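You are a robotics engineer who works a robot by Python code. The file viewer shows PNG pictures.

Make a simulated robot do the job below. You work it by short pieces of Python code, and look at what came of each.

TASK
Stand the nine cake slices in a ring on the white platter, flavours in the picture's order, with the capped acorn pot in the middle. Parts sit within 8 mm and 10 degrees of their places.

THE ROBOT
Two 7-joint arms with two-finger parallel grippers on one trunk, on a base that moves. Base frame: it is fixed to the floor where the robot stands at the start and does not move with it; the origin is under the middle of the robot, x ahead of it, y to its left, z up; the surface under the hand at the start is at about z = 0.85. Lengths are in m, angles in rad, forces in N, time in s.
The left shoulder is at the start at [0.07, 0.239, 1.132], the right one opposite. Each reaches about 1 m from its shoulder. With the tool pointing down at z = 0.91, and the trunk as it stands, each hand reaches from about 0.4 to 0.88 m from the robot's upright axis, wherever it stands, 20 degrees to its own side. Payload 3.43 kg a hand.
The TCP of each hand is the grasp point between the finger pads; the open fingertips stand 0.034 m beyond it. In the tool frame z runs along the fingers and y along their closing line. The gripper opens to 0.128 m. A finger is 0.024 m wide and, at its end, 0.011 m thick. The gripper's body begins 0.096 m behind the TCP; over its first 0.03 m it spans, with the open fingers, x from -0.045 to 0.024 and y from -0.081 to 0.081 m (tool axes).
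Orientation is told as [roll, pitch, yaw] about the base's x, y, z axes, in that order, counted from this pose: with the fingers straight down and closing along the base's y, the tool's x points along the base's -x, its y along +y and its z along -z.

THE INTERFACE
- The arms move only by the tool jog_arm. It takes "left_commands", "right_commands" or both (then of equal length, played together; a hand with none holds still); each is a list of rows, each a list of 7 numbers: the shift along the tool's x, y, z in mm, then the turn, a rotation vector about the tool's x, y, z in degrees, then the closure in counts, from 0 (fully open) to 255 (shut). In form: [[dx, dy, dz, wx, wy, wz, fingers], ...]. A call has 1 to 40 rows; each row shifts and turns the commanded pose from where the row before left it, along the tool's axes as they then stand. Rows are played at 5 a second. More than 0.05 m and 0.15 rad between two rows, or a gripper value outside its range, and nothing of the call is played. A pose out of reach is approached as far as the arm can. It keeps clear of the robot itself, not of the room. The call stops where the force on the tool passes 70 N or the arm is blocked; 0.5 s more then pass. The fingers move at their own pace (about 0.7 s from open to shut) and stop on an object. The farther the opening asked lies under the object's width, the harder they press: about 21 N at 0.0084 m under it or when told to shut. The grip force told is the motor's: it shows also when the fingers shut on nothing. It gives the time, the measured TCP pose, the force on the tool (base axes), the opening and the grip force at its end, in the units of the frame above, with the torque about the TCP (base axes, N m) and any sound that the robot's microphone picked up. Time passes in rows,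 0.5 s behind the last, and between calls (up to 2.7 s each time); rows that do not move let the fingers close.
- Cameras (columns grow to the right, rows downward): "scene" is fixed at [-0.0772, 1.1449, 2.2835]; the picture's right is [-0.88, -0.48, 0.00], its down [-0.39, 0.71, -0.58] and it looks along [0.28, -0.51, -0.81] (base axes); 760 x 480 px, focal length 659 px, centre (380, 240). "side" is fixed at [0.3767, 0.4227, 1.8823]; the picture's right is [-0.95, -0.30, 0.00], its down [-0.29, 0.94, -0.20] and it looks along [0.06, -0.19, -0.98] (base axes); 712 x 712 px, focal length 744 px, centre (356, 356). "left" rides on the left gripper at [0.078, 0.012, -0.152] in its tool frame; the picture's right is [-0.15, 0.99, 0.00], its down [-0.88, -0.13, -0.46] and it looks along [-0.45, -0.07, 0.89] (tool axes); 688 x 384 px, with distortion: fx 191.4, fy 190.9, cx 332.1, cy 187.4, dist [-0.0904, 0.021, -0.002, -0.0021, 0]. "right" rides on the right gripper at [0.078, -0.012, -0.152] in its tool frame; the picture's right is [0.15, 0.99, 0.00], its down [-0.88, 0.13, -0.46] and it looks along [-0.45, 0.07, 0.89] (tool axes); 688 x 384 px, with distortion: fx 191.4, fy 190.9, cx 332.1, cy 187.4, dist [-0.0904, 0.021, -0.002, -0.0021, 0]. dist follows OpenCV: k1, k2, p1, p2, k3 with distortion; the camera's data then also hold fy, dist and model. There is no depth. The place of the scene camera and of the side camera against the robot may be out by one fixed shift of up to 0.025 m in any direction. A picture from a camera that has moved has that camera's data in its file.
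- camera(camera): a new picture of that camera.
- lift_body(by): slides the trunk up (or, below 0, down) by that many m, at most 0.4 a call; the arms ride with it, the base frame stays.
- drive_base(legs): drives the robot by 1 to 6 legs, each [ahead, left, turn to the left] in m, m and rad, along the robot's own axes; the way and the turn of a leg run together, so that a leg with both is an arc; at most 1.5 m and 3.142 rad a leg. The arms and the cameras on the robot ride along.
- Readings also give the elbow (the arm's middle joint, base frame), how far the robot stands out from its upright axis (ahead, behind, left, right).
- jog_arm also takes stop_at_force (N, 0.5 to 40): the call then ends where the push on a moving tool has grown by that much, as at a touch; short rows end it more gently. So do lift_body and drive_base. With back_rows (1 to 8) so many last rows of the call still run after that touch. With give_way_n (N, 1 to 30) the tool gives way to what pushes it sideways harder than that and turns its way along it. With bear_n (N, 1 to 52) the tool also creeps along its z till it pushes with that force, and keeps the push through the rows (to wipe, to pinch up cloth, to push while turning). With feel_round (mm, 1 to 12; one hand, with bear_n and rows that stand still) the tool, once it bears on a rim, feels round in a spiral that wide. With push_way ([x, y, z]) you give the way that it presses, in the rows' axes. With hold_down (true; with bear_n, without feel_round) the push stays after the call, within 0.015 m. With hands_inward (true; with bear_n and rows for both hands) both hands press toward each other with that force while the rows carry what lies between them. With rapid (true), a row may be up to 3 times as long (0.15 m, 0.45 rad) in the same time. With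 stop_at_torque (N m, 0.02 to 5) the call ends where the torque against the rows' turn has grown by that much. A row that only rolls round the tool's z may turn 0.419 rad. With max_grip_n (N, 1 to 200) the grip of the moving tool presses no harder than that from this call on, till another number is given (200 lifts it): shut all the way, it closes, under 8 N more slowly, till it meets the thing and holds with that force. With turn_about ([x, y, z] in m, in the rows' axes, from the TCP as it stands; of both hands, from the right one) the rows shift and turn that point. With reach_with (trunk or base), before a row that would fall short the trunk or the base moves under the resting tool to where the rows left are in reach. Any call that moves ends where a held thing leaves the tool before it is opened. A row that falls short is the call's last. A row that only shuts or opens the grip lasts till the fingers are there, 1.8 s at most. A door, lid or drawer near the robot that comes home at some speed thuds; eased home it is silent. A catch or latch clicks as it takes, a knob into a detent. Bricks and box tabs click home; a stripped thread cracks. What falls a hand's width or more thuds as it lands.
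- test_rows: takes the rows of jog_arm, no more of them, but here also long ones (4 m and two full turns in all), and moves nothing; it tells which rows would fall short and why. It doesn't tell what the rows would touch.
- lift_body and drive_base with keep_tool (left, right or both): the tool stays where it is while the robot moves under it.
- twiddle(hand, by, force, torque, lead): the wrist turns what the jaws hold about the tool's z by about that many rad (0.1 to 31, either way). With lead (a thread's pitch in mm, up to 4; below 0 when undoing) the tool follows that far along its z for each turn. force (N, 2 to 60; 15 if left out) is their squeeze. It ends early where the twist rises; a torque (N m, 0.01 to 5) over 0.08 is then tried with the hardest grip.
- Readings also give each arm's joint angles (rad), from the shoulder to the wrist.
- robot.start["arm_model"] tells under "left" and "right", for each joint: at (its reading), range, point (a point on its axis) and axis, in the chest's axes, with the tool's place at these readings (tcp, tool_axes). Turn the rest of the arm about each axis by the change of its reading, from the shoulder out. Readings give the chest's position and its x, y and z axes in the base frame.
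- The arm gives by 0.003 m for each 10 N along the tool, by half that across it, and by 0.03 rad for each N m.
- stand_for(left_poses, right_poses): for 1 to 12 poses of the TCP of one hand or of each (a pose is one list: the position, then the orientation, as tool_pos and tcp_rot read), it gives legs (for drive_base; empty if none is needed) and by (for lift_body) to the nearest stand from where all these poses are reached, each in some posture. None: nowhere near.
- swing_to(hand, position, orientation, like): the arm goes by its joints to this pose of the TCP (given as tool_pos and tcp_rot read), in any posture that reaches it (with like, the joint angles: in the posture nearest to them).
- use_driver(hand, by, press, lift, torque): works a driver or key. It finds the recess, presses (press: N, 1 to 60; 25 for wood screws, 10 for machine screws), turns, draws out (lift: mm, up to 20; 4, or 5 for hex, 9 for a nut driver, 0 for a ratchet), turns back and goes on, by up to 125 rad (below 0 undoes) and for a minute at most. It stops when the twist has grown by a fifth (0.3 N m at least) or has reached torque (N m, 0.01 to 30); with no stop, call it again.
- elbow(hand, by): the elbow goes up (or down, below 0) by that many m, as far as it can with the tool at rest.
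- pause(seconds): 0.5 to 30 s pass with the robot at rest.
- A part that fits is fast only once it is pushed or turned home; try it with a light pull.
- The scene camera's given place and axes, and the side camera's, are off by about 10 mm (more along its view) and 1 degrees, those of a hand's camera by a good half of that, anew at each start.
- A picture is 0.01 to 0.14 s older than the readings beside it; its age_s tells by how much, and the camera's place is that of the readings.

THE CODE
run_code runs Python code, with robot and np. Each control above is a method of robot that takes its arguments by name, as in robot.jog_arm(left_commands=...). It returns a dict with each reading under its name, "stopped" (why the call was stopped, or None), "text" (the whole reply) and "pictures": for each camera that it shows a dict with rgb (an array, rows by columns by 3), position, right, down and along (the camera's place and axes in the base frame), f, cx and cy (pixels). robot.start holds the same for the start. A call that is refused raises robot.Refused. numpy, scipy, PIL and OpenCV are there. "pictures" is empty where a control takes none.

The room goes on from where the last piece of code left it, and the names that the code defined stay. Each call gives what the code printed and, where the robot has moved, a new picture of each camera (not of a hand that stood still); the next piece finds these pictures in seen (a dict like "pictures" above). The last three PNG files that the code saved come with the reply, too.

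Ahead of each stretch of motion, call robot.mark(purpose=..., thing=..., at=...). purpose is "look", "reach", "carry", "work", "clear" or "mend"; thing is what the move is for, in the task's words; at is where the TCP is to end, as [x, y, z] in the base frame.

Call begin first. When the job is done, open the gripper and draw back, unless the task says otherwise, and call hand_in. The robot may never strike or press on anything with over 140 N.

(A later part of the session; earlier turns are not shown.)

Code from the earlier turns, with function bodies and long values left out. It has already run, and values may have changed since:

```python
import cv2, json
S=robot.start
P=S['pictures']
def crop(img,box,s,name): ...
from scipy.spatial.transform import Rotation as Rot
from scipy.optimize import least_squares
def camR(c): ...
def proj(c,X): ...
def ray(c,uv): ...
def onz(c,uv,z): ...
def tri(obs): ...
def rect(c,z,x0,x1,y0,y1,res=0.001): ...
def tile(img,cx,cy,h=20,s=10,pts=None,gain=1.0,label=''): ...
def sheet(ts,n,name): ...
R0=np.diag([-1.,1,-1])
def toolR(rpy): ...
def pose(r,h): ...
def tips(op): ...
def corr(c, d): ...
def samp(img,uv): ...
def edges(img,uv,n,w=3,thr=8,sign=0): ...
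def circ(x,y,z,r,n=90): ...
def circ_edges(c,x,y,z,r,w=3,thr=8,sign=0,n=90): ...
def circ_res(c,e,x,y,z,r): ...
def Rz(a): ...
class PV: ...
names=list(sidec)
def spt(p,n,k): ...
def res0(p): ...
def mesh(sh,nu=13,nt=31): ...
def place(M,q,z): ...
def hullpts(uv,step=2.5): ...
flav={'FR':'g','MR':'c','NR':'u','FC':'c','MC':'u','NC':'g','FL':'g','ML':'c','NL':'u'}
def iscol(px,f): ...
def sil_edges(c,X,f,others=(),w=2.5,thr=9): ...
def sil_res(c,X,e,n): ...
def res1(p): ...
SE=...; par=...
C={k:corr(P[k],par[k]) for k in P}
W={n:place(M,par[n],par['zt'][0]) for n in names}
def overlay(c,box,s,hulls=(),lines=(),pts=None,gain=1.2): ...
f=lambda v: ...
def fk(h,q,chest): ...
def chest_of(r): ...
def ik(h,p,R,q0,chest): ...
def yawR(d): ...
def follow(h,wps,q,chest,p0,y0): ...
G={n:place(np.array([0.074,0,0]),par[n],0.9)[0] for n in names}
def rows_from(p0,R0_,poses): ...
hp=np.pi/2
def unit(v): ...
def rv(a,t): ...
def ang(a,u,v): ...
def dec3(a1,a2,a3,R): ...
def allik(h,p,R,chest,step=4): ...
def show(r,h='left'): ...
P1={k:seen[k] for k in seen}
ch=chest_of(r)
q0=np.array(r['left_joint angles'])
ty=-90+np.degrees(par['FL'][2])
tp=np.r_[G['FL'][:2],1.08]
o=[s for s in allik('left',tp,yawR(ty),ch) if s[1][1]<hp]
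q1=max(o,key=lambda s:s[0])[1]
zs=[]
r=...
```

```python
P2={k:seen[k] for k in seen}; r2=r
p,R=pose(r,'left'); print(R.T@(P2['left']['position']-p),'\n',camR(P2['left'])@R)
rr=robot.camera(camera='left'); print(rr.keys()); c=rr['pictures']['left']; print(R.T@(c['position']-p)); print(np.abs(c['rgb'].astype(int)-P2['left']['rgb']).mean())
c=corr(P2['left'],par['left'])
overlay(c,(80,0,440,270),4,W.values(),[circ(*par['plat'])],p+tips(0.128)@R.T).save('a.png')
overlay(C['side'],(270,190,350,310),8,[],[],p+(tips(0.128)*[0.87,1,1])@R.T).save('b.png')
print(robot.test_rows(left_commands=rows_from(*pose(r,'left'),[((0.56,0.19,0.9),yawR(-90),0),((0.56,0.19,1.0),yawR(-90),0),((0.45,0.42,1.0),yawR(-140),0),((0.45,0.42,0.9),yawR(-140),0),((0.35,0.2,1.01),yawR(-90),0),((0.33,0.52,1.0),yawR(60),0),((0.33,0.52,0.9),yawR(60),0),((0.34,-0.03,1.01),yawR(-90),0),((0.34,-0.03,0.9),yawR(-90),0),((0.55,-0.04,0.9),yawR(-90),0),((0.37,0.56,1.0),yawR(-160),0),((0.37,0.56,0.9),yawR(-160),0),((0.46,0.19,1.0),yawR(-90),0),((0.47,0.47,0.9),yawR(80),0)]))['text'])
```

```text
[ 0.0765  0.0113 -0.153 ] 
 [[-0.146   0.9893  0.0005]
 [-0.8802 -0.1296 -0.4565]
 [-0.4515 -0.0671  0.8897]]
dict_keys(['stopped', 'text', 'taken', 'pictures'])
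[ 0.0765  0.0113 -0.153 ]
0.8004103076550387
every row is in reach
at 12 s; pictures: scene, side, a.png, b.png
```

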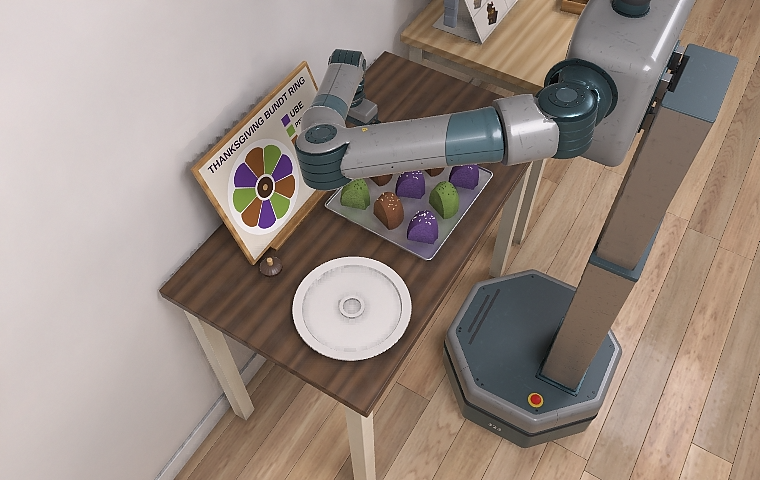

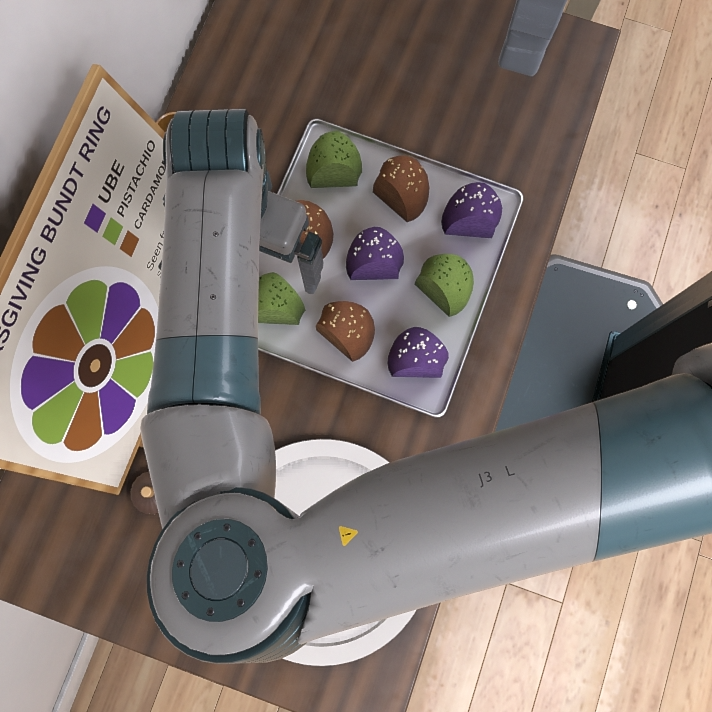

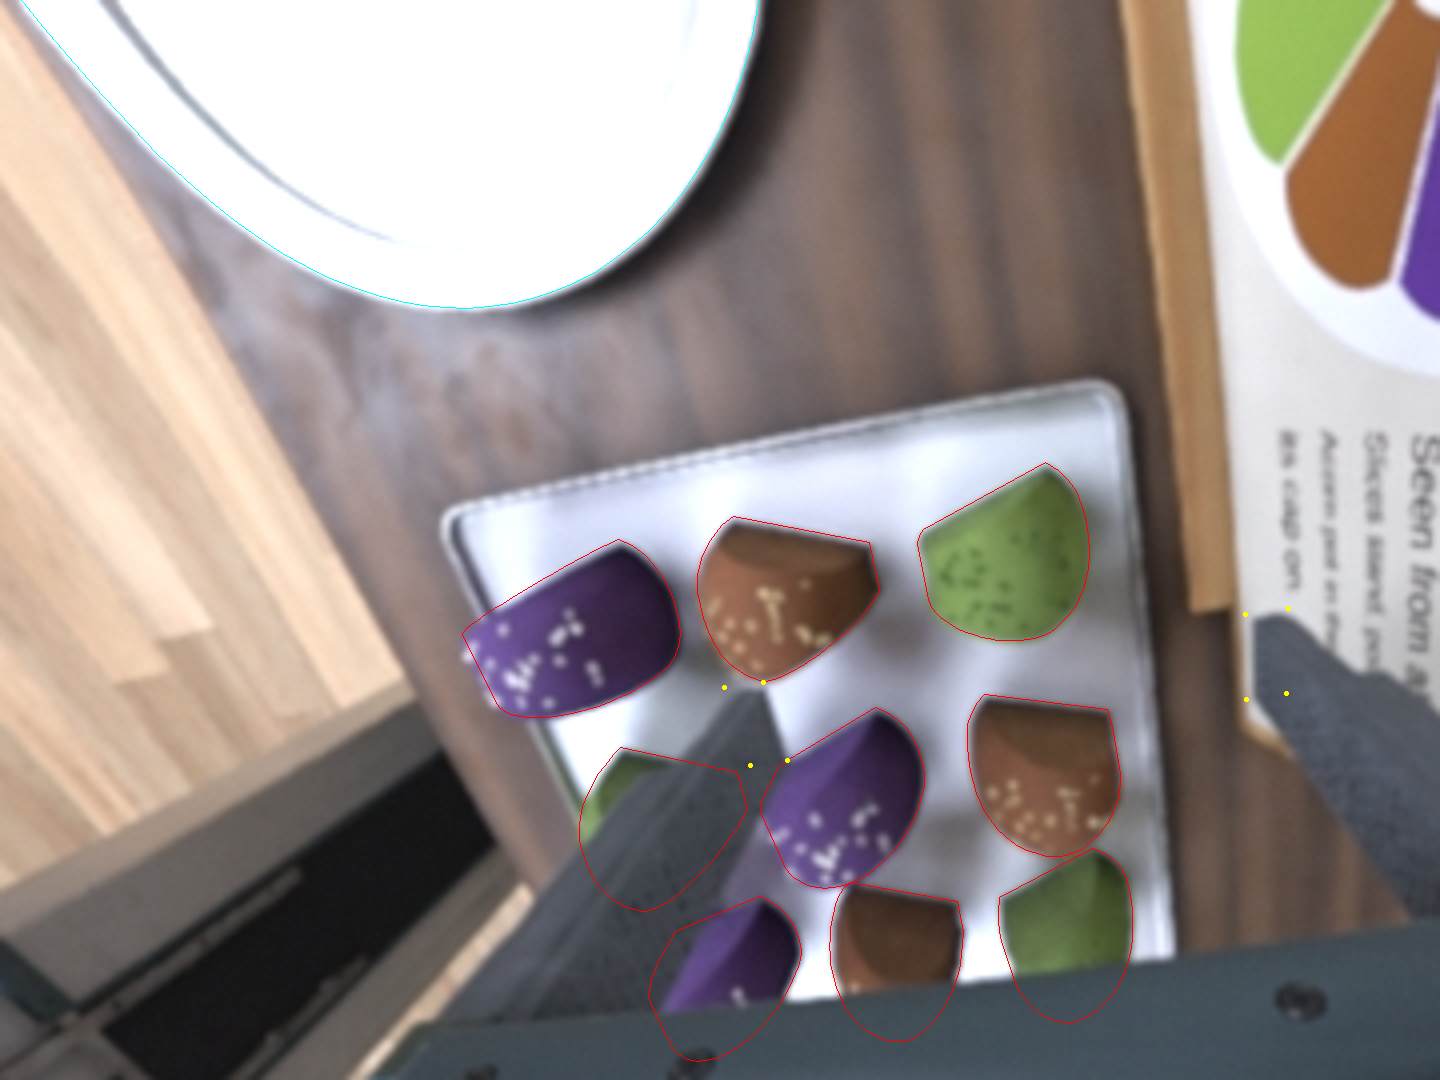

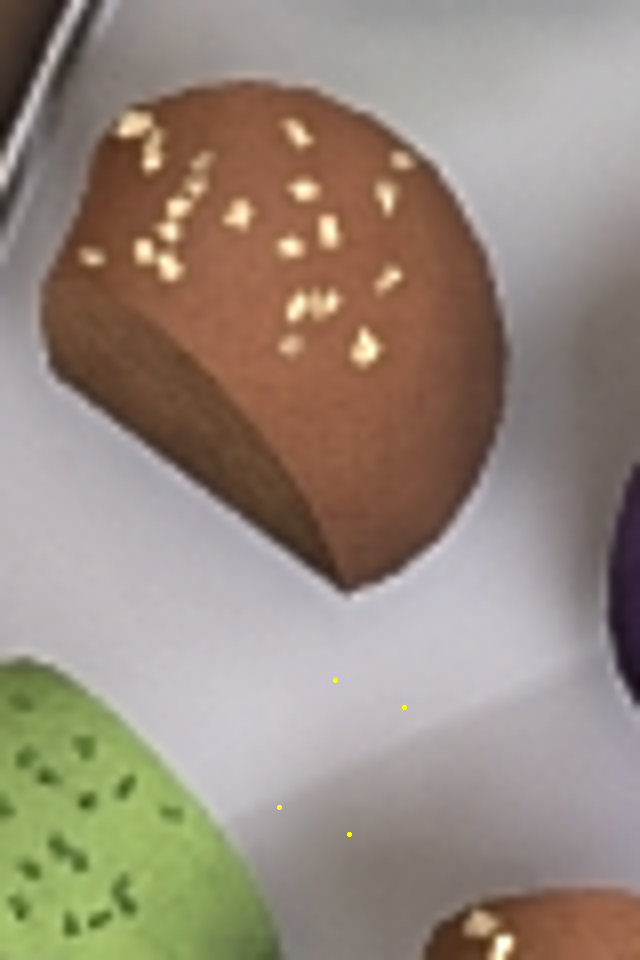

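```python
def finger_hulls(p,R,op):
    out=[]
    for sy in(-1,1):
        v=[[sx*0.012,sy*(op/2+t),0.035] for sx in(-1,1) for t in(-0.001,0.012)]+[[sx*0.017,sy*(op/2+t),-0.1] for sx in(-1,1) for t in(-0.001,0.019)]+[[sx*0.014,sy*(op/2+0.018),-0.01] for sx in(-1,1)]
        out.append(p+np.array(v)@R.T)
    return out
def handmask(c,p,R,op,e):
    ok=e[:,1]<(252-(e[:,0]-190)*(28/290))
    for Y in finger_hulls(p,R,op):
        hh=hullpts(proj(c,Y))[2].astype('f')
        ok&=np.array([cv2.pointPolygonTest(hh,(float(a),float(b)),True)<-2 for a,b in e],bool)
    return ok
def inimg(c,e): return (e[:,0]>4)&(e[:,1]>4)&(e[:,0]<c['rgb'].shape[1]-4)&(e[:,1]<c['rgb'].shape[0]-4)
def hand_edges(c,r,Wd,fl,w=2):
    p,R=pose(r,'left'); op=r['left_opening']; E={}
    for n in Wd:
        uv=proj(c,Wd[n].mean(0))
        if not inimg(c,uv)[0]: continue
        e,nn=sil_edges(c,Wd[n],fl[n],[Wd[m] for m in Wd if m!=n],w=w)
        if len(e):
            ok=handmask(c,p,R,op,e)
            if ok.sum()>3: E[n]=(e[ok],nn[ok])
    e=circ_edges(c,*par['plat'],w=w,thr=25,sign=-1); e=e[inimg(c,e)]
    if len(e):
        ok=handmask(c,p,R,op,e)
        for Y in Wd.values():
            hh=hullpts(proj(c,Y))[2].astype('f'); ok&=np.array([cv2.pointPolygonTest(hh,(float(a),float(b)),True)<-3 for a,b in e],bool)
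        e=e[ok]
    return E,e
c=corr(P2['left'],par['left']); E2,PE2=hand_edges(c,r2,W,flav)
cs=corr(P1['side'],par['side']); SE[('side','NR')]=sil_edges(cs,W['NR'],'u',w=1.5)
par['v2']=np.zeros(6)
def res2(p):
    r=[res1(p),p['v2']/([0.001]*3+[0.002]*3)]; M=mesh(p['sh']); c=corr(corr(P2['left'],p['left']),p['v2'])
    for n,(e,nn) in E2.items(): r.append(sil_res(c,place(M,p[n],p['zt'][0]),e,nn)/0.7)
    r.append(circ_res(c,PE2,*p['plat'])/0.7)
    return np.concatenate(r)
pv=PV(par); sol=least_squares(lambda x:res2(pv.un(x)),pv.x,loss='soft_l1',x_scale='jac',max_nfev=10); par=pv.un(sol.x)
for k in par: print(k,par[k])
C={k:corr(P[k],par[k]) for k in P}; M=mesh(par['sh']); W={n:place(M,par[n],par['zt'][0]) for n in names}
def ss(x): x=np.clip(x,0,1); return 0.5-0.5*np.cos(np.pi*x)
def cnt(op): return float(round(255*(1-op/0.128)))
def yaw_of(R): return np.degrees(np.arctan2(-R[1,0],-R[0,0]))
CMD={'p':tp.copy(),'R':yawR(ty),'yaw':ty}
def play(poses,**kw):
    rows=rows_from(CMD['p'],CMD['R'],poses)
    r=robot.jog_arm(left_commands=rows,**kw); show(r)
    CMD['p'],CMD['R']=np.array(poses[-1][0],float),poses[-1][1]
    p,R=pose(r,'left'); print('   err mm',np.round((p-CMD['p'])*1000,1),'deg',np.round(np.degrees(Rot.from_matrix(R@CMD['R'].T).as_rotvec()),2))
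    return r
def descend(p1,y1,g,n=7,nl=3):
    p0,y0=CMD['p'],CMD['yaw']; out=[]
    for i in range(1,n+1):
        a=ss(i/nl); b=ss(i/n); out.append((np.r_[p0[:2]+(p1[:2]-p0[:2])*a,p0[2]+(p1[2]-p0[2])*b],yawR(y0+(y1-y0)*a),g))
    CMD['yaw']=y1; return out
GR=0.0735; GZ=0.050
def mark(pu,th,at): robot.mark(purpose=pu,thing=th,at=[float(v) for v in at])
TH={'g':'pistachio cake slice','u':'ube cake slice','c':'cardamom cake slice'}
gp=place(np.array([GR,0,GZ]),par['FL'],par['zt'][0])[0]; gy=-90+np.degrees(par['FL'][2])
mark('reach',TH['g'],gp)
r=play(descend(gp,gy,cnt(0.094),n=9))
```

```text
scene [-0.0058  0.0144  0.016   0.0064 -0.0171 -0.0111]
right [ 0.0044  0.0015  0.0012  0.0121 -0.0006  0.0004]
left [-0.0003  0.     -0.0024  0.0038  0.0028  0.0014]
side [ 0.0067  0.0042  0.0007  0.0042 -0.003  -0.009 ]
FR [ 0.4809 -0.04    0.0178]
MR [ 0.5207 -0.0395  3.045 ]
NR [ 0.2671 -0.0178 -0.1127]
FC [0.6345 0.072  3.1242]
MC [ 0.3802  0.0803 -0.0079]
NC [0.4199 0.077  3.0231]
FL [ 0.4942  0.1909 -0.0751]
ML [0.5337 0.1859 3.0639]
NL [ 0.2798  0.2011 -0.0434]
zt [0.8523]
I [0.033  0.0115]
O [0.098  0.0346]
u1 [0.0752 0.018  0.08  ]
u2 [ 0.07   -0.0131  0.0839]
u3 [ 0.0793 -0.0169  0.0801]
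fw [0.0104 0.0107]
plat [0.3983 0.4834 0.8682 0.145 ]
sh [ 0.3431  0.0359  0.1033  0.0102  0.0779  0.0045  1.0585  0.7822  2.6984 -0.0032]
v2 [-0.0004 -0.0002 -0.0003  0.0016  0.0004  0.0018]
t 14.7 stop None pos [0.5666, 0.1859, 0.9017] rot [ -0.17  -0.11 -94.37] F [0.0, -1.0, 0.5] T [0.01, 0.0, 0.02] open 0.0939 grip 0.0
   q [1.189, 0.59, -1.806, 1.632, 1.197, -1.161, -0.489] el [0.4138, 0.4526, 1.2824] chest [0.0065, 0.0021, 1.4306] []
   err mm [-0.8  0.5 -0.6] deg [-0.1   0.18 -0.06]
at 15 s; pictures: scene, left, side
```

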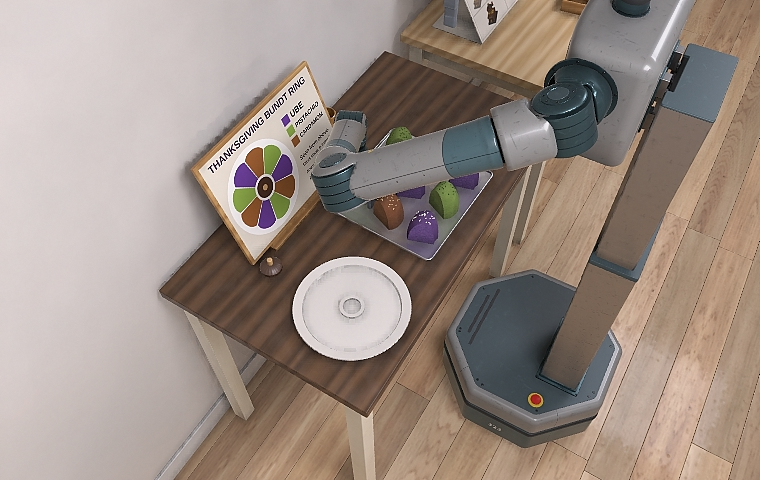

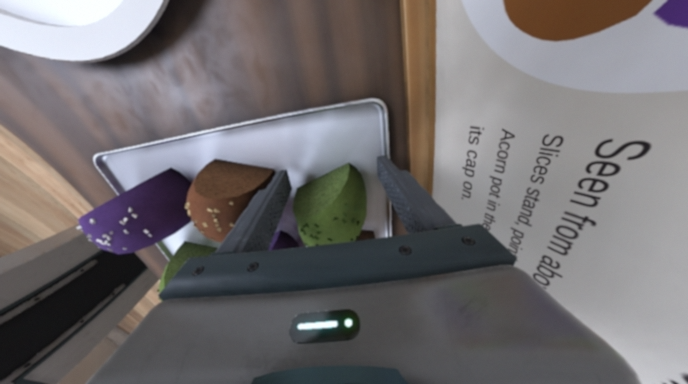

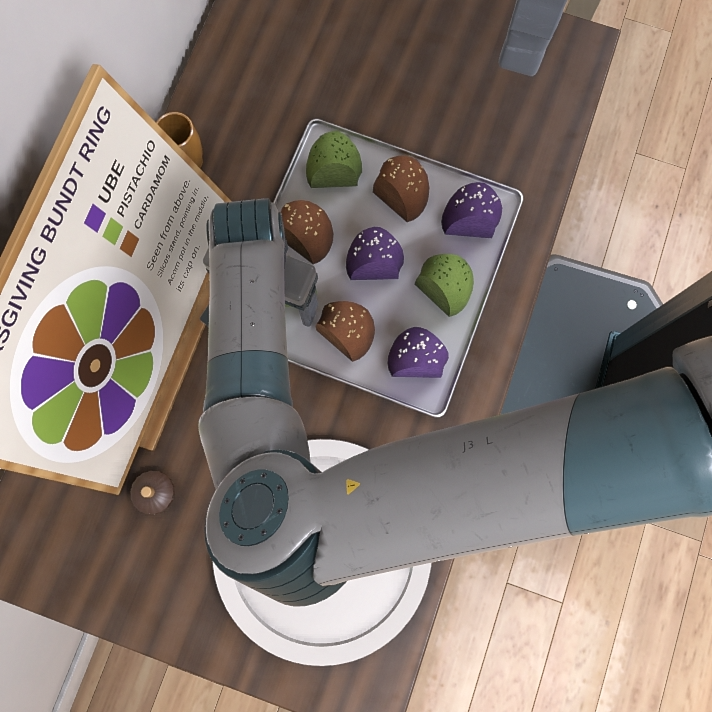

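```python
P3={k:seen[k] for k in seen}; r3=r
def mount_of(c,r):
    p,R=pose(r,'left'); c=corr(c,par['left']); return R.T@(c['position']-p),camR(c)@R
ms=[mount_of(P['left'],S),mount_of(P2['left'],r2),mount_of(P3['left'],r3)]
print([m[0] for m in ms])
MT=np.mean([m[0] for m in ms],0); MRot=Rot.from_matrix([m[1] for m in ms]).mean().as_matrix()
def cam_at(pic,p,R):
    c=dict(pic); c['position']=p+R@MT; c['right'],c['down'],c['along']=MRot@R.T; return c
def locate_tool(r,Wd,pic=None,sp=0.0015,sr=0.003,verbose=True):
    pic=pic or r['pictures']['left']; p0,R0_=pose(r,'left'); d=np.zeros(6)
    T=lambda d:(p0+d[:3],Rot.from_rotvec(d[3:]).as_matrix()@R0_)
    for w in (3,1.5):
        E,e=hand_edges(cam_at(pic,*T(d)),r,Wd,flav,w=w)
        def f(d):
            c=cam_at(pic,*T(d)); o=[d/([sp]*3+[sr]*3)]
            for n,(a,b) in E.items():
                if n!=HELD: o.append(sil_res(c,Wd[n],a,b)/0.8)
            if len(e): o.append(circ_res(c,e,*par['plat'])/0.8)
            return np.concatenate(o)
        s=least_squares(f,d,loss='soft_l1',x_scale=0.001); d=s.x
    if verbose: print('   tool vs reading mm',np.round(d[:3]*1000,1),'deg',np.round(np.degrees(d[3:]),2),'rms',round(np.sqrt((s.fun**2).mean()),2),'n',len(s.fun),' vs cmd',np.round((T(d)[0]-CMD['p'])*1000,1))
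    return T(d)
def slice_in_tool(r,f_,t0,Q0,pic=None,st=0.03):
    pic=pic or r['pictures']['left']; c=cam_at(pic,np.zeros(3),np.eye(3)); d=np.zeros(6); cen=np.array([0.074,0,0.02])
    def T(d):
        Q=Q0@Rot.from_rotvec(d[3:]).as_matrix(); return t0+Q0@(cen+d[:3])-Q@cen,Q
    X=lambda d:M.reshape(-1,3)@T(d)[1].T+T(d)[0]
    for w in (4,2,1.5):
        e,nn=sil_edges(c,X(d),f_,w=w); ok=e[:,1]<(252-(e[:,0]-190)*(28/290)); e,nn=e[ok],nn[ok]
        s=least_squares(lambda d:np.r_[sil_res(c,X(d),e,nn)/0.7,d/[0.005,0.005,0.001,st,st,0.1]],d,loss='soft_l1',x_scale=0.001); d=s.x
    t,Q=T(d); print('   slice shift mm',np.round(d[:3]*1000,1),'deg',np.round(np.degrees(d[3:]),1),'n',len(e),'rms',round(np.sqrt((s.fun**2).mean()),2),'centre in tool',np.round((t+Q@[GR,0,0.02])*1000,1))
    return t,Q
HELD=None
p,R=locate_tool(r,W)
t0=R.T@(np.r_[par['FL'][:2],par['zt']]-p); Q0=R.T@Rz(par['FL'][2])
tA,QA=slice_in_tool(r,'g',t0,Q0)
overlay(cam_at(P3['left'],p,R),(170,90,450,270),5,W.values(),[place(M[-1],par['FL'],par['zt'][0])],p+(tips(0.094)*[0.87,1,1])@R.T,gain=1.5).save('a.png')
```

```text
[array([ 0.0775,  0.0105, -0.1557]), array([ 0.0776,  0.0111, -0.1551]), array([ 0.0787,  0.0118, -0.1542])]
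Traceback (most recent call last):
  File "code19", line 35, in <module>
    p,R=locate_tool(r,W)
        ~~~~~~~~~~~^^^^^
  File "code19", line 11, in locate_tool
    pic=pic or r['pictures']['left']; p0,R0_=pose(r,'left'); d=np.zeros(6)
               ~~~~~~~~~~~~~^^^^^^^^
KeyError: 'left'
at 15 s; pictures: none, as the robot has not moved
```

```python
print(r['pictures'].keys())
def snap(r,ks=('left',)):
    for k in ks: r['pictures'][k]=robot.camera(camera=k)['pictures'][k]
    return r
snap(r)
p,R=locate_tool(r,W)
t0=R.T@(np.r_[par['FL'][:2],par['zt']]-p); Q0=R.T@Rz(par['FL'][2])
tA,QA=slice_in_tool(r,'g',t0,Q0)
overlay(cam_at(P3['left'],p,R),(170,90,450,270),5,W.values(),[place(M[-1],par['FL'],par['zt'][0])],p+(tips(0.094)*[0.87,1,1])@R.T,gain=1.5).save('a.png')
```

```text
dict_keys([])
   tool vs reading mm [-0.3  1.1 -2.1] deg [-0.34  0.16 -0.03] rms 0.51 n 157  vs cmd [-1.1  1.6 -2.7]
   slice shift mm [-1.9 -2.7  0.2] deg [0.2 0.2 3.1] n 4 rms 0.5 centre in tool [-4.  -0.5 27.1]
at 15 s; pictures: a.png
```

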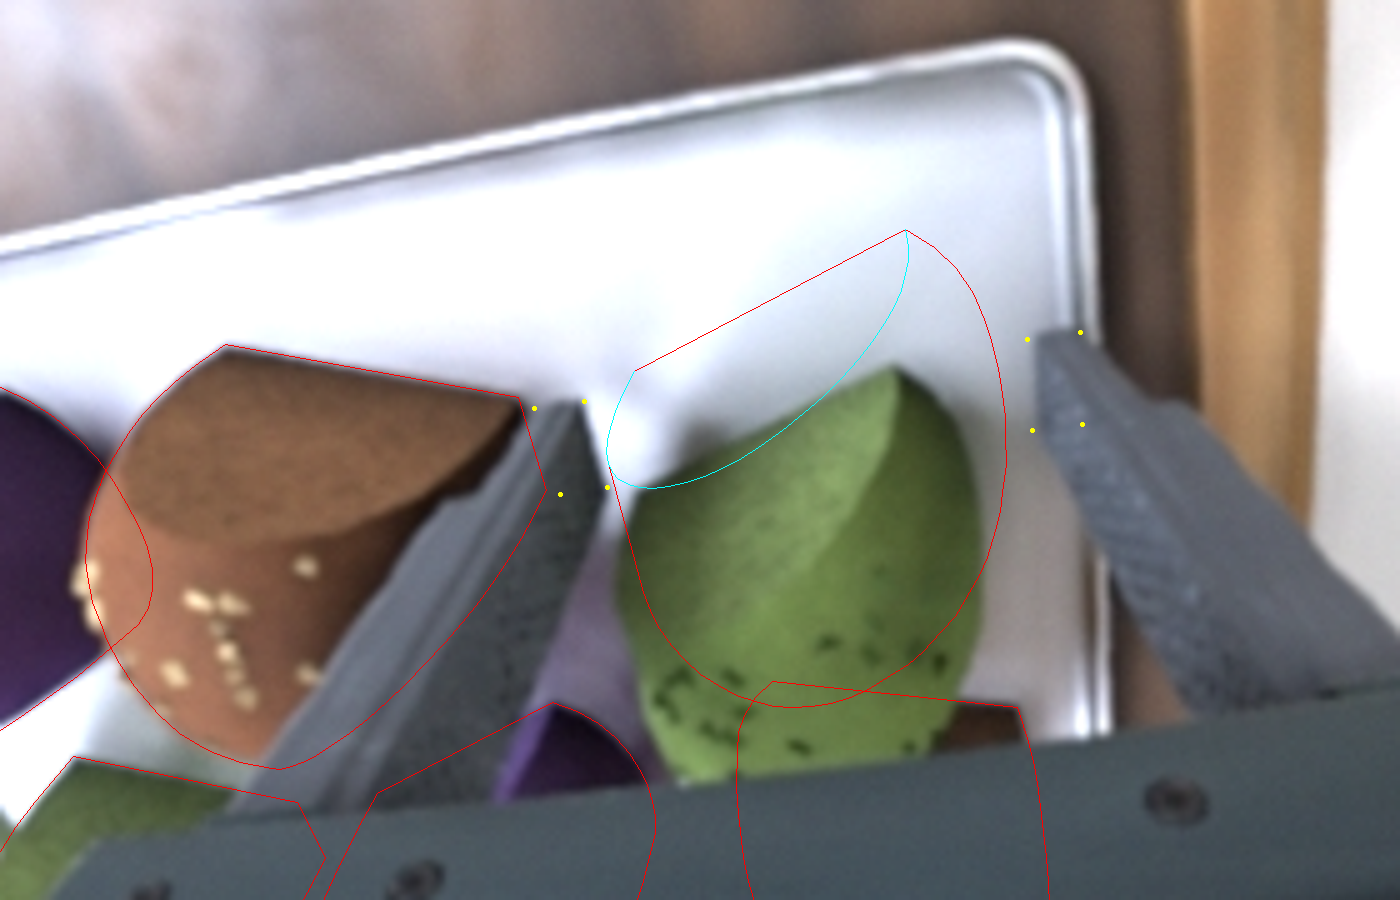

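```python
c3=cam_at(r['pictures']['left'],p,R)
print(onz(c3,[(170+893/5,90+363/5),(170+645/5,90+487/5)],par['zt'][0]), spt(par,'FL','O+'),spt(par,'FL','I+'))
def fit_world(q0,z,f_,views,others=(),ws=(4,2,1.5),prior=(0.01,0.01,0.2)):
    q=np.array(q0,float); cen=lambda q:np.r_[place(np.array([GR,0,0]),q,z)[0,:2],q[2]]
    for w in ws:
        E=[]
        for c,rr in views:
            e,nn=sil_edges(c,place(M,q,z),f_,others,w=w)
            if rr is not None and len(e):
                ok=handmask(c,*pose(rr,'left'),rr['left_opening'],e); e,nn=e[ok],nn[ok]
            E.append((c,e,nn))
        s=least_squares(lambda q:np.concatenate([sil_res(c,place(M,q,z),e,nn)/0.7 for c,e,nn in E if len(e)]+[(cen(q)-cen(q0))/prior]),q,loss='soft_l1',x_scale=0.001); q=s.x
    print('   fit',q,'deg',round(np.degrees(q[2]),1),'centre moved mm',np.round((cen(q)-cen(q0))[:2]*1000,1),'turn',round(np.degrees(q[2]-q0[2]),1),'n',[len(e[1]) for e in E],'rms',round(np.sqrt((s.fun**2).mean()),2))
    return q,sum(len(e[1]) for e in E),np.sqrt((s.fun**2).mean())
d=onz(c3,[(170+893/5,90+363/5)],par['zt'][0])[0]-spt(par,'FL','O+')
q,_,_=fit_world(par['FL']+[d[0],d[1],0],par['zt'][0],'g',[(c3,r)])
W2=dict(W); W2['FL']=place(M,q,par['zt'][0])
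overlay(c3,(170,90,450,270),5,W2.values(),[place(M[-1],q,par['zt'][0])],p+(tips(0.094)*[0.87,1,1])@R.T,gain=1.5).save('a.png')
snap(r,('side','right'))
overlay(corr(r['pictures']['side'],par['side']),(230,110,520,400),4,W2.values()).save('b.png')
overlay(corr(r['pictures']['right'],par['right']),(270,70,420,220),8,W2.values()).save('c.png')
```

```text
[[0.5856 0.1897 0.8523]
 [0.5224 0.172  0.8523]] [0.5945 0.218  0.8523] [0.5279 0.1999 0.8523]
   fit [ 0.4862  0.1657 -0.1274] deg -7.3 centre moved mm [ 0.5 -0.7] turn -3.0 n [64] rms 0.48
at 15 s; pictures: a.png, b.png, c.png
```

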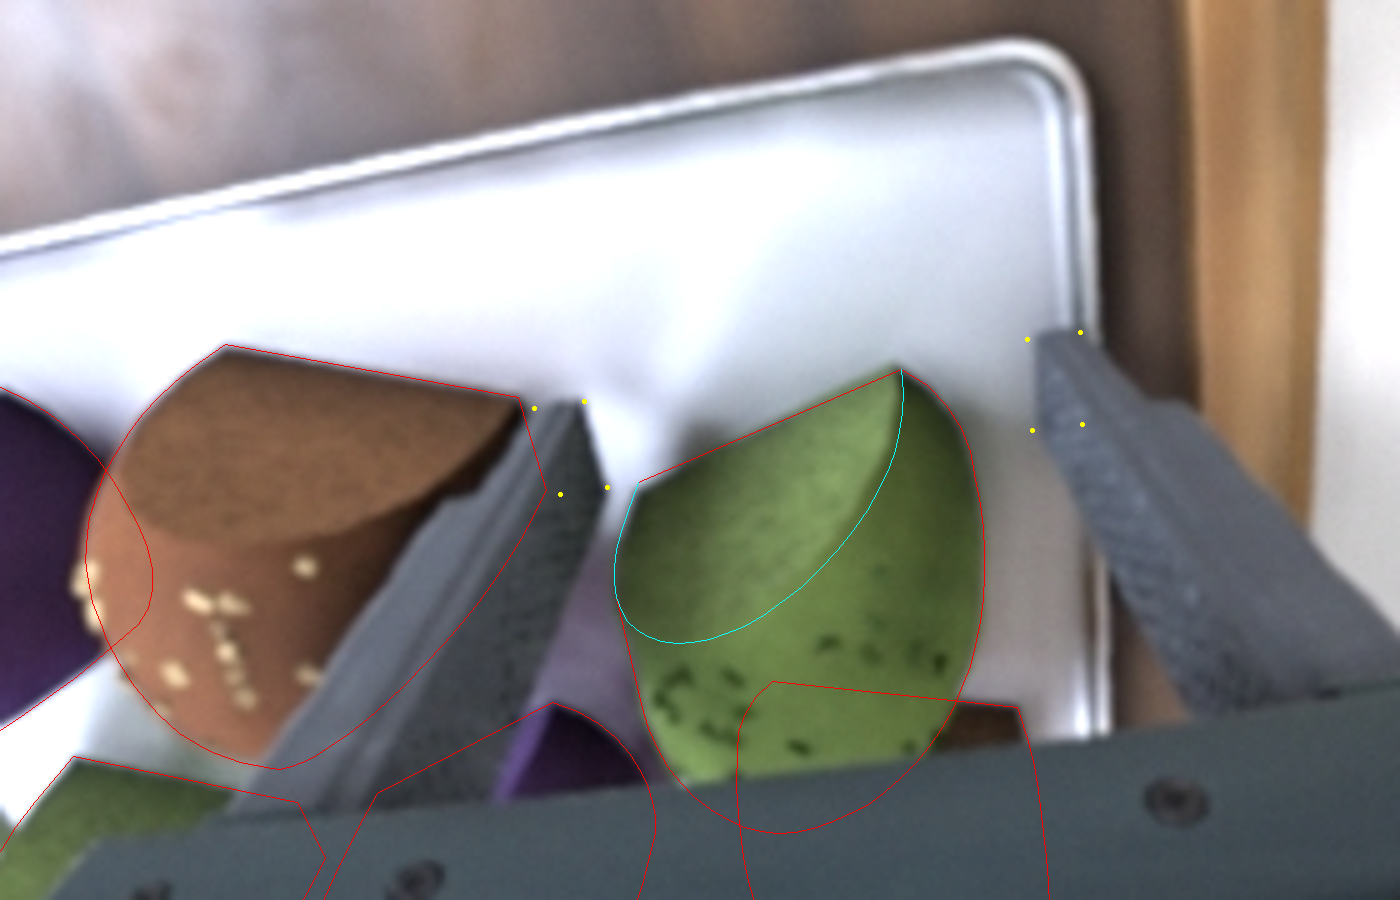

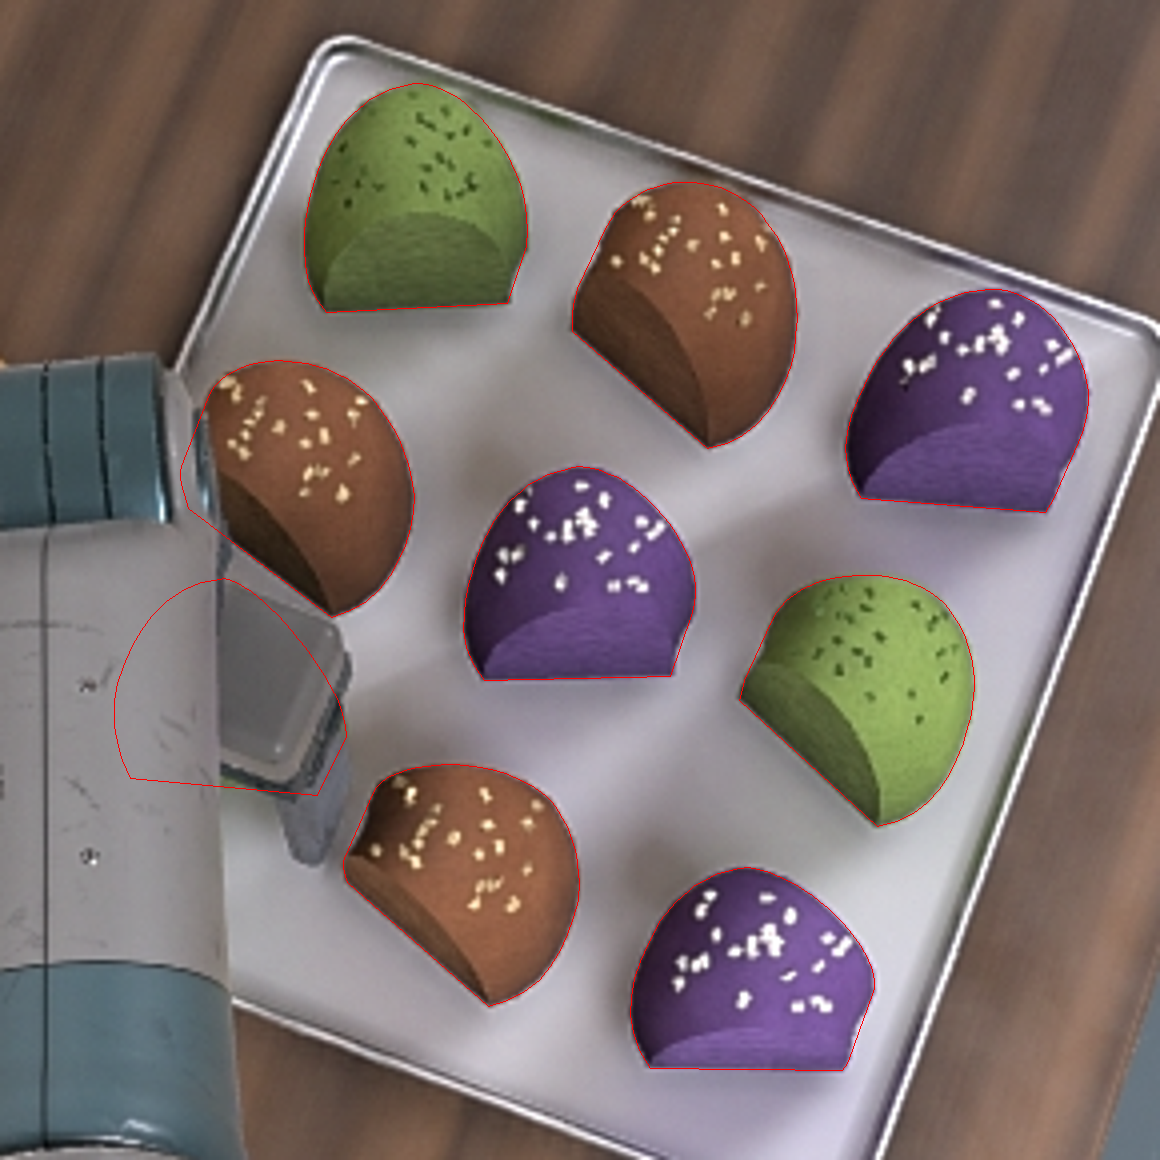

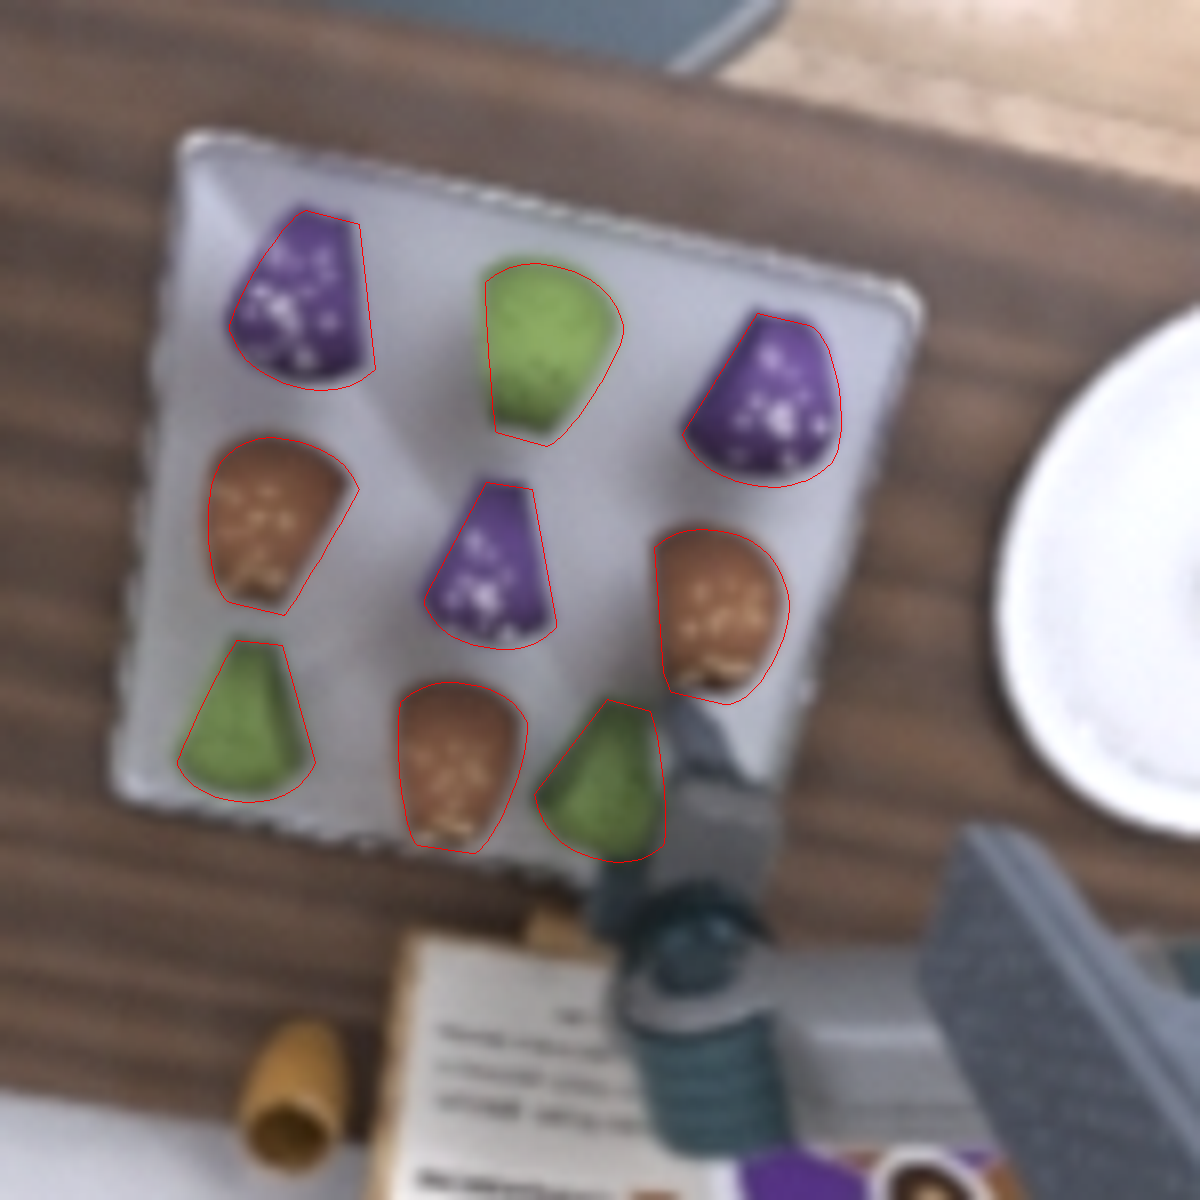

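```python
POSE={n:(par[n].copy(),par['zt'][0]) for n in names}; POSE['FL']=(q,par['zt'][0])
W=W2
gp=place(np.array([GR,0,GZ+0.001]),*POSE['FL'])[0]; gy=-90+np.degrees(q[2])
p0,y0=CMD['p'].copy(),CMD['yaw']
ps=[(p0+(gp-p0)*[a,b,b],yawR(y0+(gy-y0)*b),cnt(0.094)) for a,b in [(0.5,0.1),(0.65,0.45),(0.85,0.85),(1,1)]]
mark('mend',TH['g'],gp); r=play(ps); CMD['yaw']=gy
snap(r); p,R=locate_tool(r,W)
t0=R.T@(np.r_[q[:2],par['zt']]-p); Q0=R.T@Rz(q[2])
tA,QA=slice_in_tool(r,'g',t0,Q0)
```

```text
t 15.9 stop None pos [0.5597, 0.157, 0.9039] rot [  0.    -0.06 -97.17] F [0.4, -0.8, -0.4] T [-0.02, -0.01, 0.04] open 0.0939 grip 0.2
   q [1.199, 0.543, -1.826, 1.655, 1.183, -1.171, -0.463] el [0.4212, 0.4349, 1.2841] chest [0.0055, 0.0013, 1.4303] []
   err mm [0.6 0.6 0.6] deg [-0.06  0.01  0.13]
   tool vs reading mm [-1.5  0.3 -1.1] deg [-0.45 -0.07 -0.12] rms 0.56 n 248  vs cmd [-0.9  0.9 -0.6]
   slice shift mm [0.1 0.3 0.2] deg [-0.4  1.   1.1] n 79 rms 0.41 centre in tool [-0.3  1.  30.2]
at 16 s; pictures: scene, left, side
```

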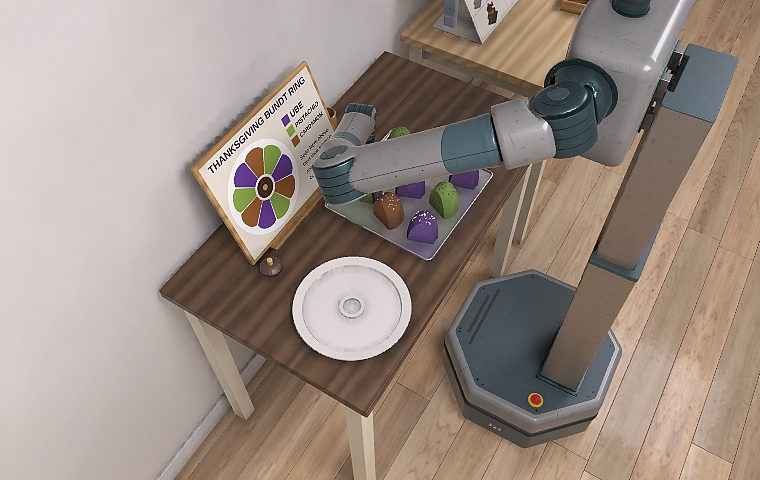

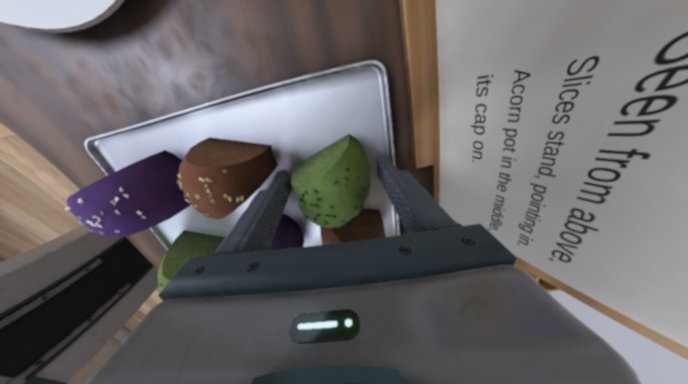

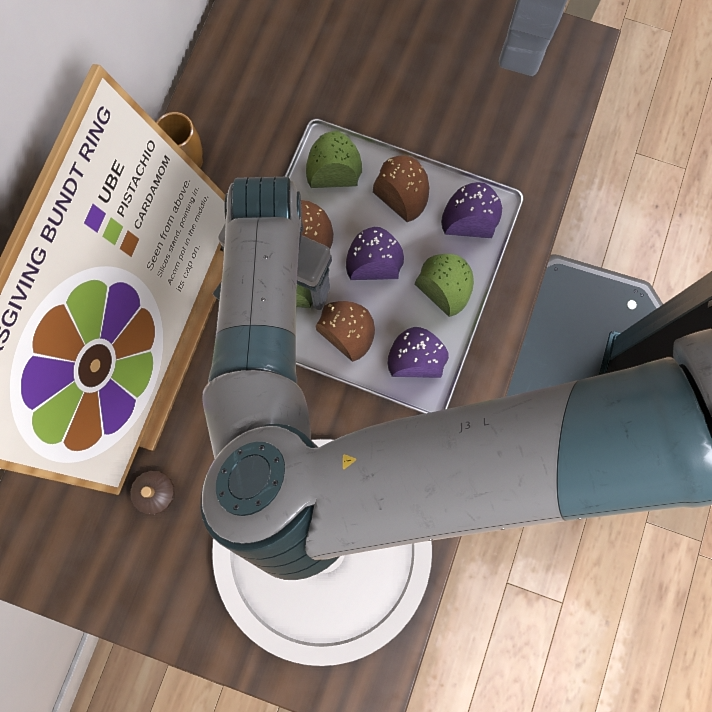

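```python
r4=r
mark('reach',TH['g'],gp)
r=play([(CMD['p'],CMD['R'],255)],max_grip_n=12); snap(r)
tB,QB=slice_in_tool(r,'g',tA,QA)
```

```text
t 17.1 stop None pos [0.5592, 0.1562, 0.9047] rot [ -0.11  -0.17 -97.29] F [0.2, 0.4, 0.5] T [0.02, -0.03, -0.03] open 0.0792 grip 12.3
   q [1.199, 0.545, -1.824, 1.651, 1.189, -1.169, -0.471] el [0.4212, 0.4349, 1.2841] chest [0.0055, 0.0011, 1.4303] []
   err mm [ 0.1 -0.2  1.4] deg [-0.16  0.14  0.01]
   slice shift mm [ 0.6 -0.8  0.1] deg [-0.4 -0.2 -2.5] n 85 rms 0.61 centre in tool [-1.1  1.6 30.1]
at 17 s; pictures: scene, left, side
```

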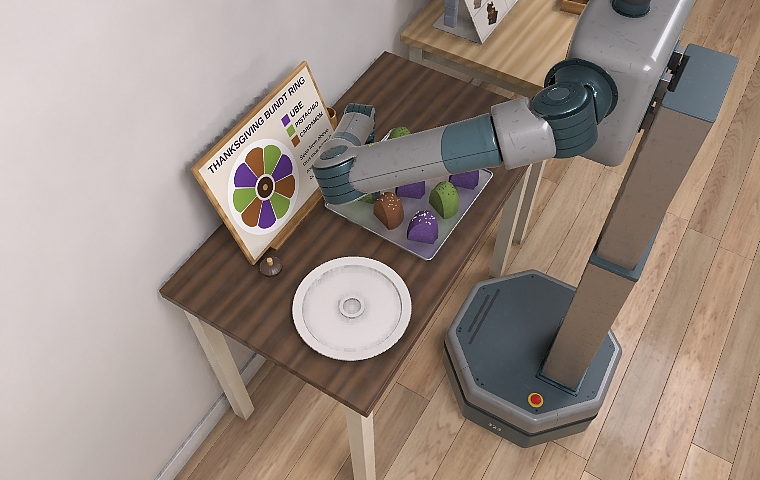

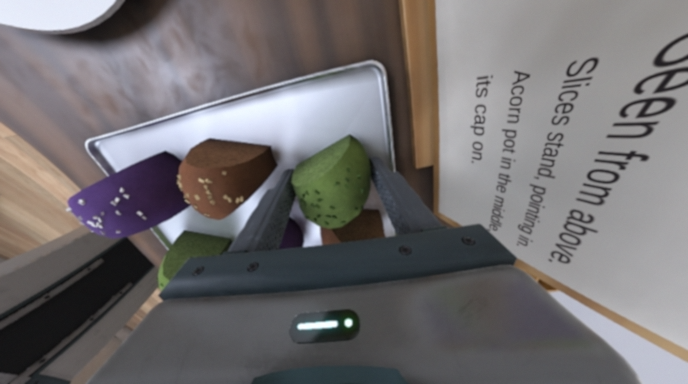

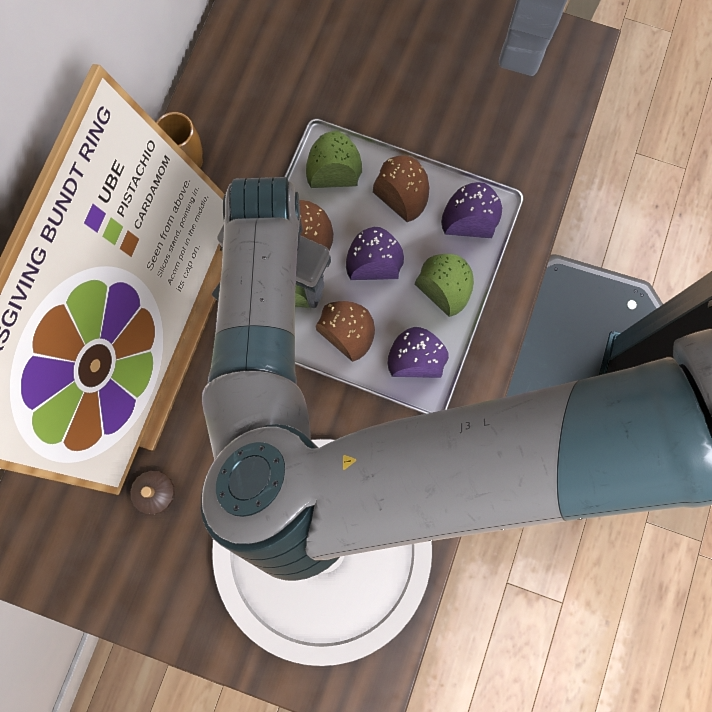

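```python
def slice_in_tool(r,f_,t0,Q0,pic=None,st=0.03,sz=0.001):
    pic=pic or r['pictures']['left']; c=cam_at(pic,np.zeros(3),np.eye(3)); d=np.zeros(6); cen=np.array([0.074,0,0.02])
    def T(d):
        Q=Q0@Rot.from_rotvec(d[3:]).as_matrix(); return t0+Q0@(cen+d[:3])-Q@cen,Q
    X=lambda d:M.reshape(-1,3)@T(d)[1].T+T(d)[0]
    for w in (4,2,1.5):
        e,nn=sil_edges(c,X(d),f_,w=w)
        if len(e): ok=handmask(c,np.zeros(3),np.eye(3),r['left_opening'],e); e,nn=e[ok],nn[ok]
        if len(e)<20: raise Exception('slice not found in hand, n=%d'%len(e))
        s=least_squares(lambda d:np.r_[sil_res(c,X(d),e,nn)/0.7,d/[0.005,0.005,sz,st,st,0.1]],d,loss='soft_l1',x_scale=0.001); d=s.x
    t,Q=T(d); print('   slice shift mm',np.round(d[:3]*1000,1),'deg',np.round(np.degrees(d[3:]),1),'n',len(e),'rms',round(np.sqrt((s.fun**2).mean()),2),'centre in tool',np.round((t+Q@[GR,0,0.02])*1000,1),'x axis',np.round(Q[:,0],3),'z',np.round(Q[:,2],3))
    return t,Q
tA,QA=slice_in_tool(r4,'g',t0,Q0); tB,QB=slice_in_tool(r,'g',t0,Q0); r5=r
def transit(p1,y1,g0,g1,zc=None,nup=5,n0=4,vmax=0.042):
    # rise, cross over with the turn, and sink to p1 on one rounded path
    p0,y0=CMD['p'].copy(),CMD['yaw']; p1=np.array(p1,float); zc=zc or p1[2]
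    nx=int(np.ceil(max(np.linalg.norm(p1[:2]-p0[:2])/vmax,abs(np.radians(y1-y0))/0.14)*1.3)); nx=max(nx,5)
    u=(np.arange(nx)+0.5)/nx; v=np.minimum(ss(u/0.22),ss((1-u)/0.22)); s=np.r_[np.zeros(n0),np.cumsum(v)/v.sum()]
    N=len(s); out=[]
    for i in range(1,N+1):
        a=s[i-1]; z=p0[2]+(zc-p0[2])*ss(i/nup)+(p1[2]-zc)*ss((i-(N-4))/4)
        out.append((np.r_[p0[:2]+(p1[:2]-p0[:2])*a,z],yawR(y0+(y1-y0)*a),g0 if i<=nup+1 else g1))
    CMD['yaw']=y1; return out
PC=par['plat'][:2].copy(); DOFF=0.004; ZF=0.858
def slot(th): a=np.radians(th); return np.r_[PC+DOFF*np.array([np.cos(a),np.sin(a)]),a]
def tool_for(qs,t,Q,near):
    # tool xy and yaw that put the held slice at qs
    v=R0@Q[:,0]; y=np.degrees(qs[2]-np.arctan2(v[1],v[0])); y=(y-near+180)%360-180+near
    b=t+Q@[GR,0,0.0]; return place(np.array([GR,0,0]),qs,ZF)[0]-yawR(y)@b,y
HELD='FL'; W.pop('FL')
pp,py=tool_for(slot(-50),tB,QB,-140); print(pp,py)
mark('carry',TH['g'],pp)
r=play(transit(np.r_[pp[:2],0.97],py,255,255,zc=1.012,nup=6,n0=5)); snap(r)
p,R=locate_tool(r,W); tC,QC=slice_in_tool(r,'g',tB,QB)
```

```text
slice shift mm [0.1 0.1 0. ] deg [-0.4  0.9  0.6] n 77 rms 0.49 centre in tool [-0.4  1.1 30.4] x axis [0.01  1.    0.018] z [-0.002  0.018 -1.   ]
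   slice shift mm [ 0.8 -0.7 -0.1] deg [-0.2  0.7 -1.5] n 59 rms 0.57 centre in tool [-1.2  1.7 30.6] x axis [-0.026  1.     0.015] z [-0.005  0.015 -1.   ]
[0.448  0.4259 0.9086] -138.51478831054024
t 20.8 stop None pos [0.4474, 0.4259, 0.9695] rot [  -0.11   -0.06 -138.71] F [0.4, -0.2, -1.7] T [-0.04, 0.04, 0.02] open 0.0789 grip 12.5
   q [1.339, 1.216, -1.955, 2.0, 1.21, -1.072, -1.525] el [0.2378, 0.6317, 1.3793] chest [0.005, 0.0029, 1.4323] []
   err mm [-0.6  0.  -0.5] deg [ 0.05  0.12 -0.2 ]
   tool vs reading mm [ 1.1  1.6 -0.6] deg [-0.15 -0.19  0.06] rms 0.32 n 129  vs cmd [ 0.5  1.6 -1.1]
   slice shift mm [-0.2  0.2 -0.4] deg [-0.3 -0.3  0.8] n 64 rms 0.65 centre in tool [-0.9  1.5 31. ] x axis [-0.012  1.     0.01 ] z [ 0.001  0.01  -1.   ]
at 21 s; pictures: scene, left, side
```

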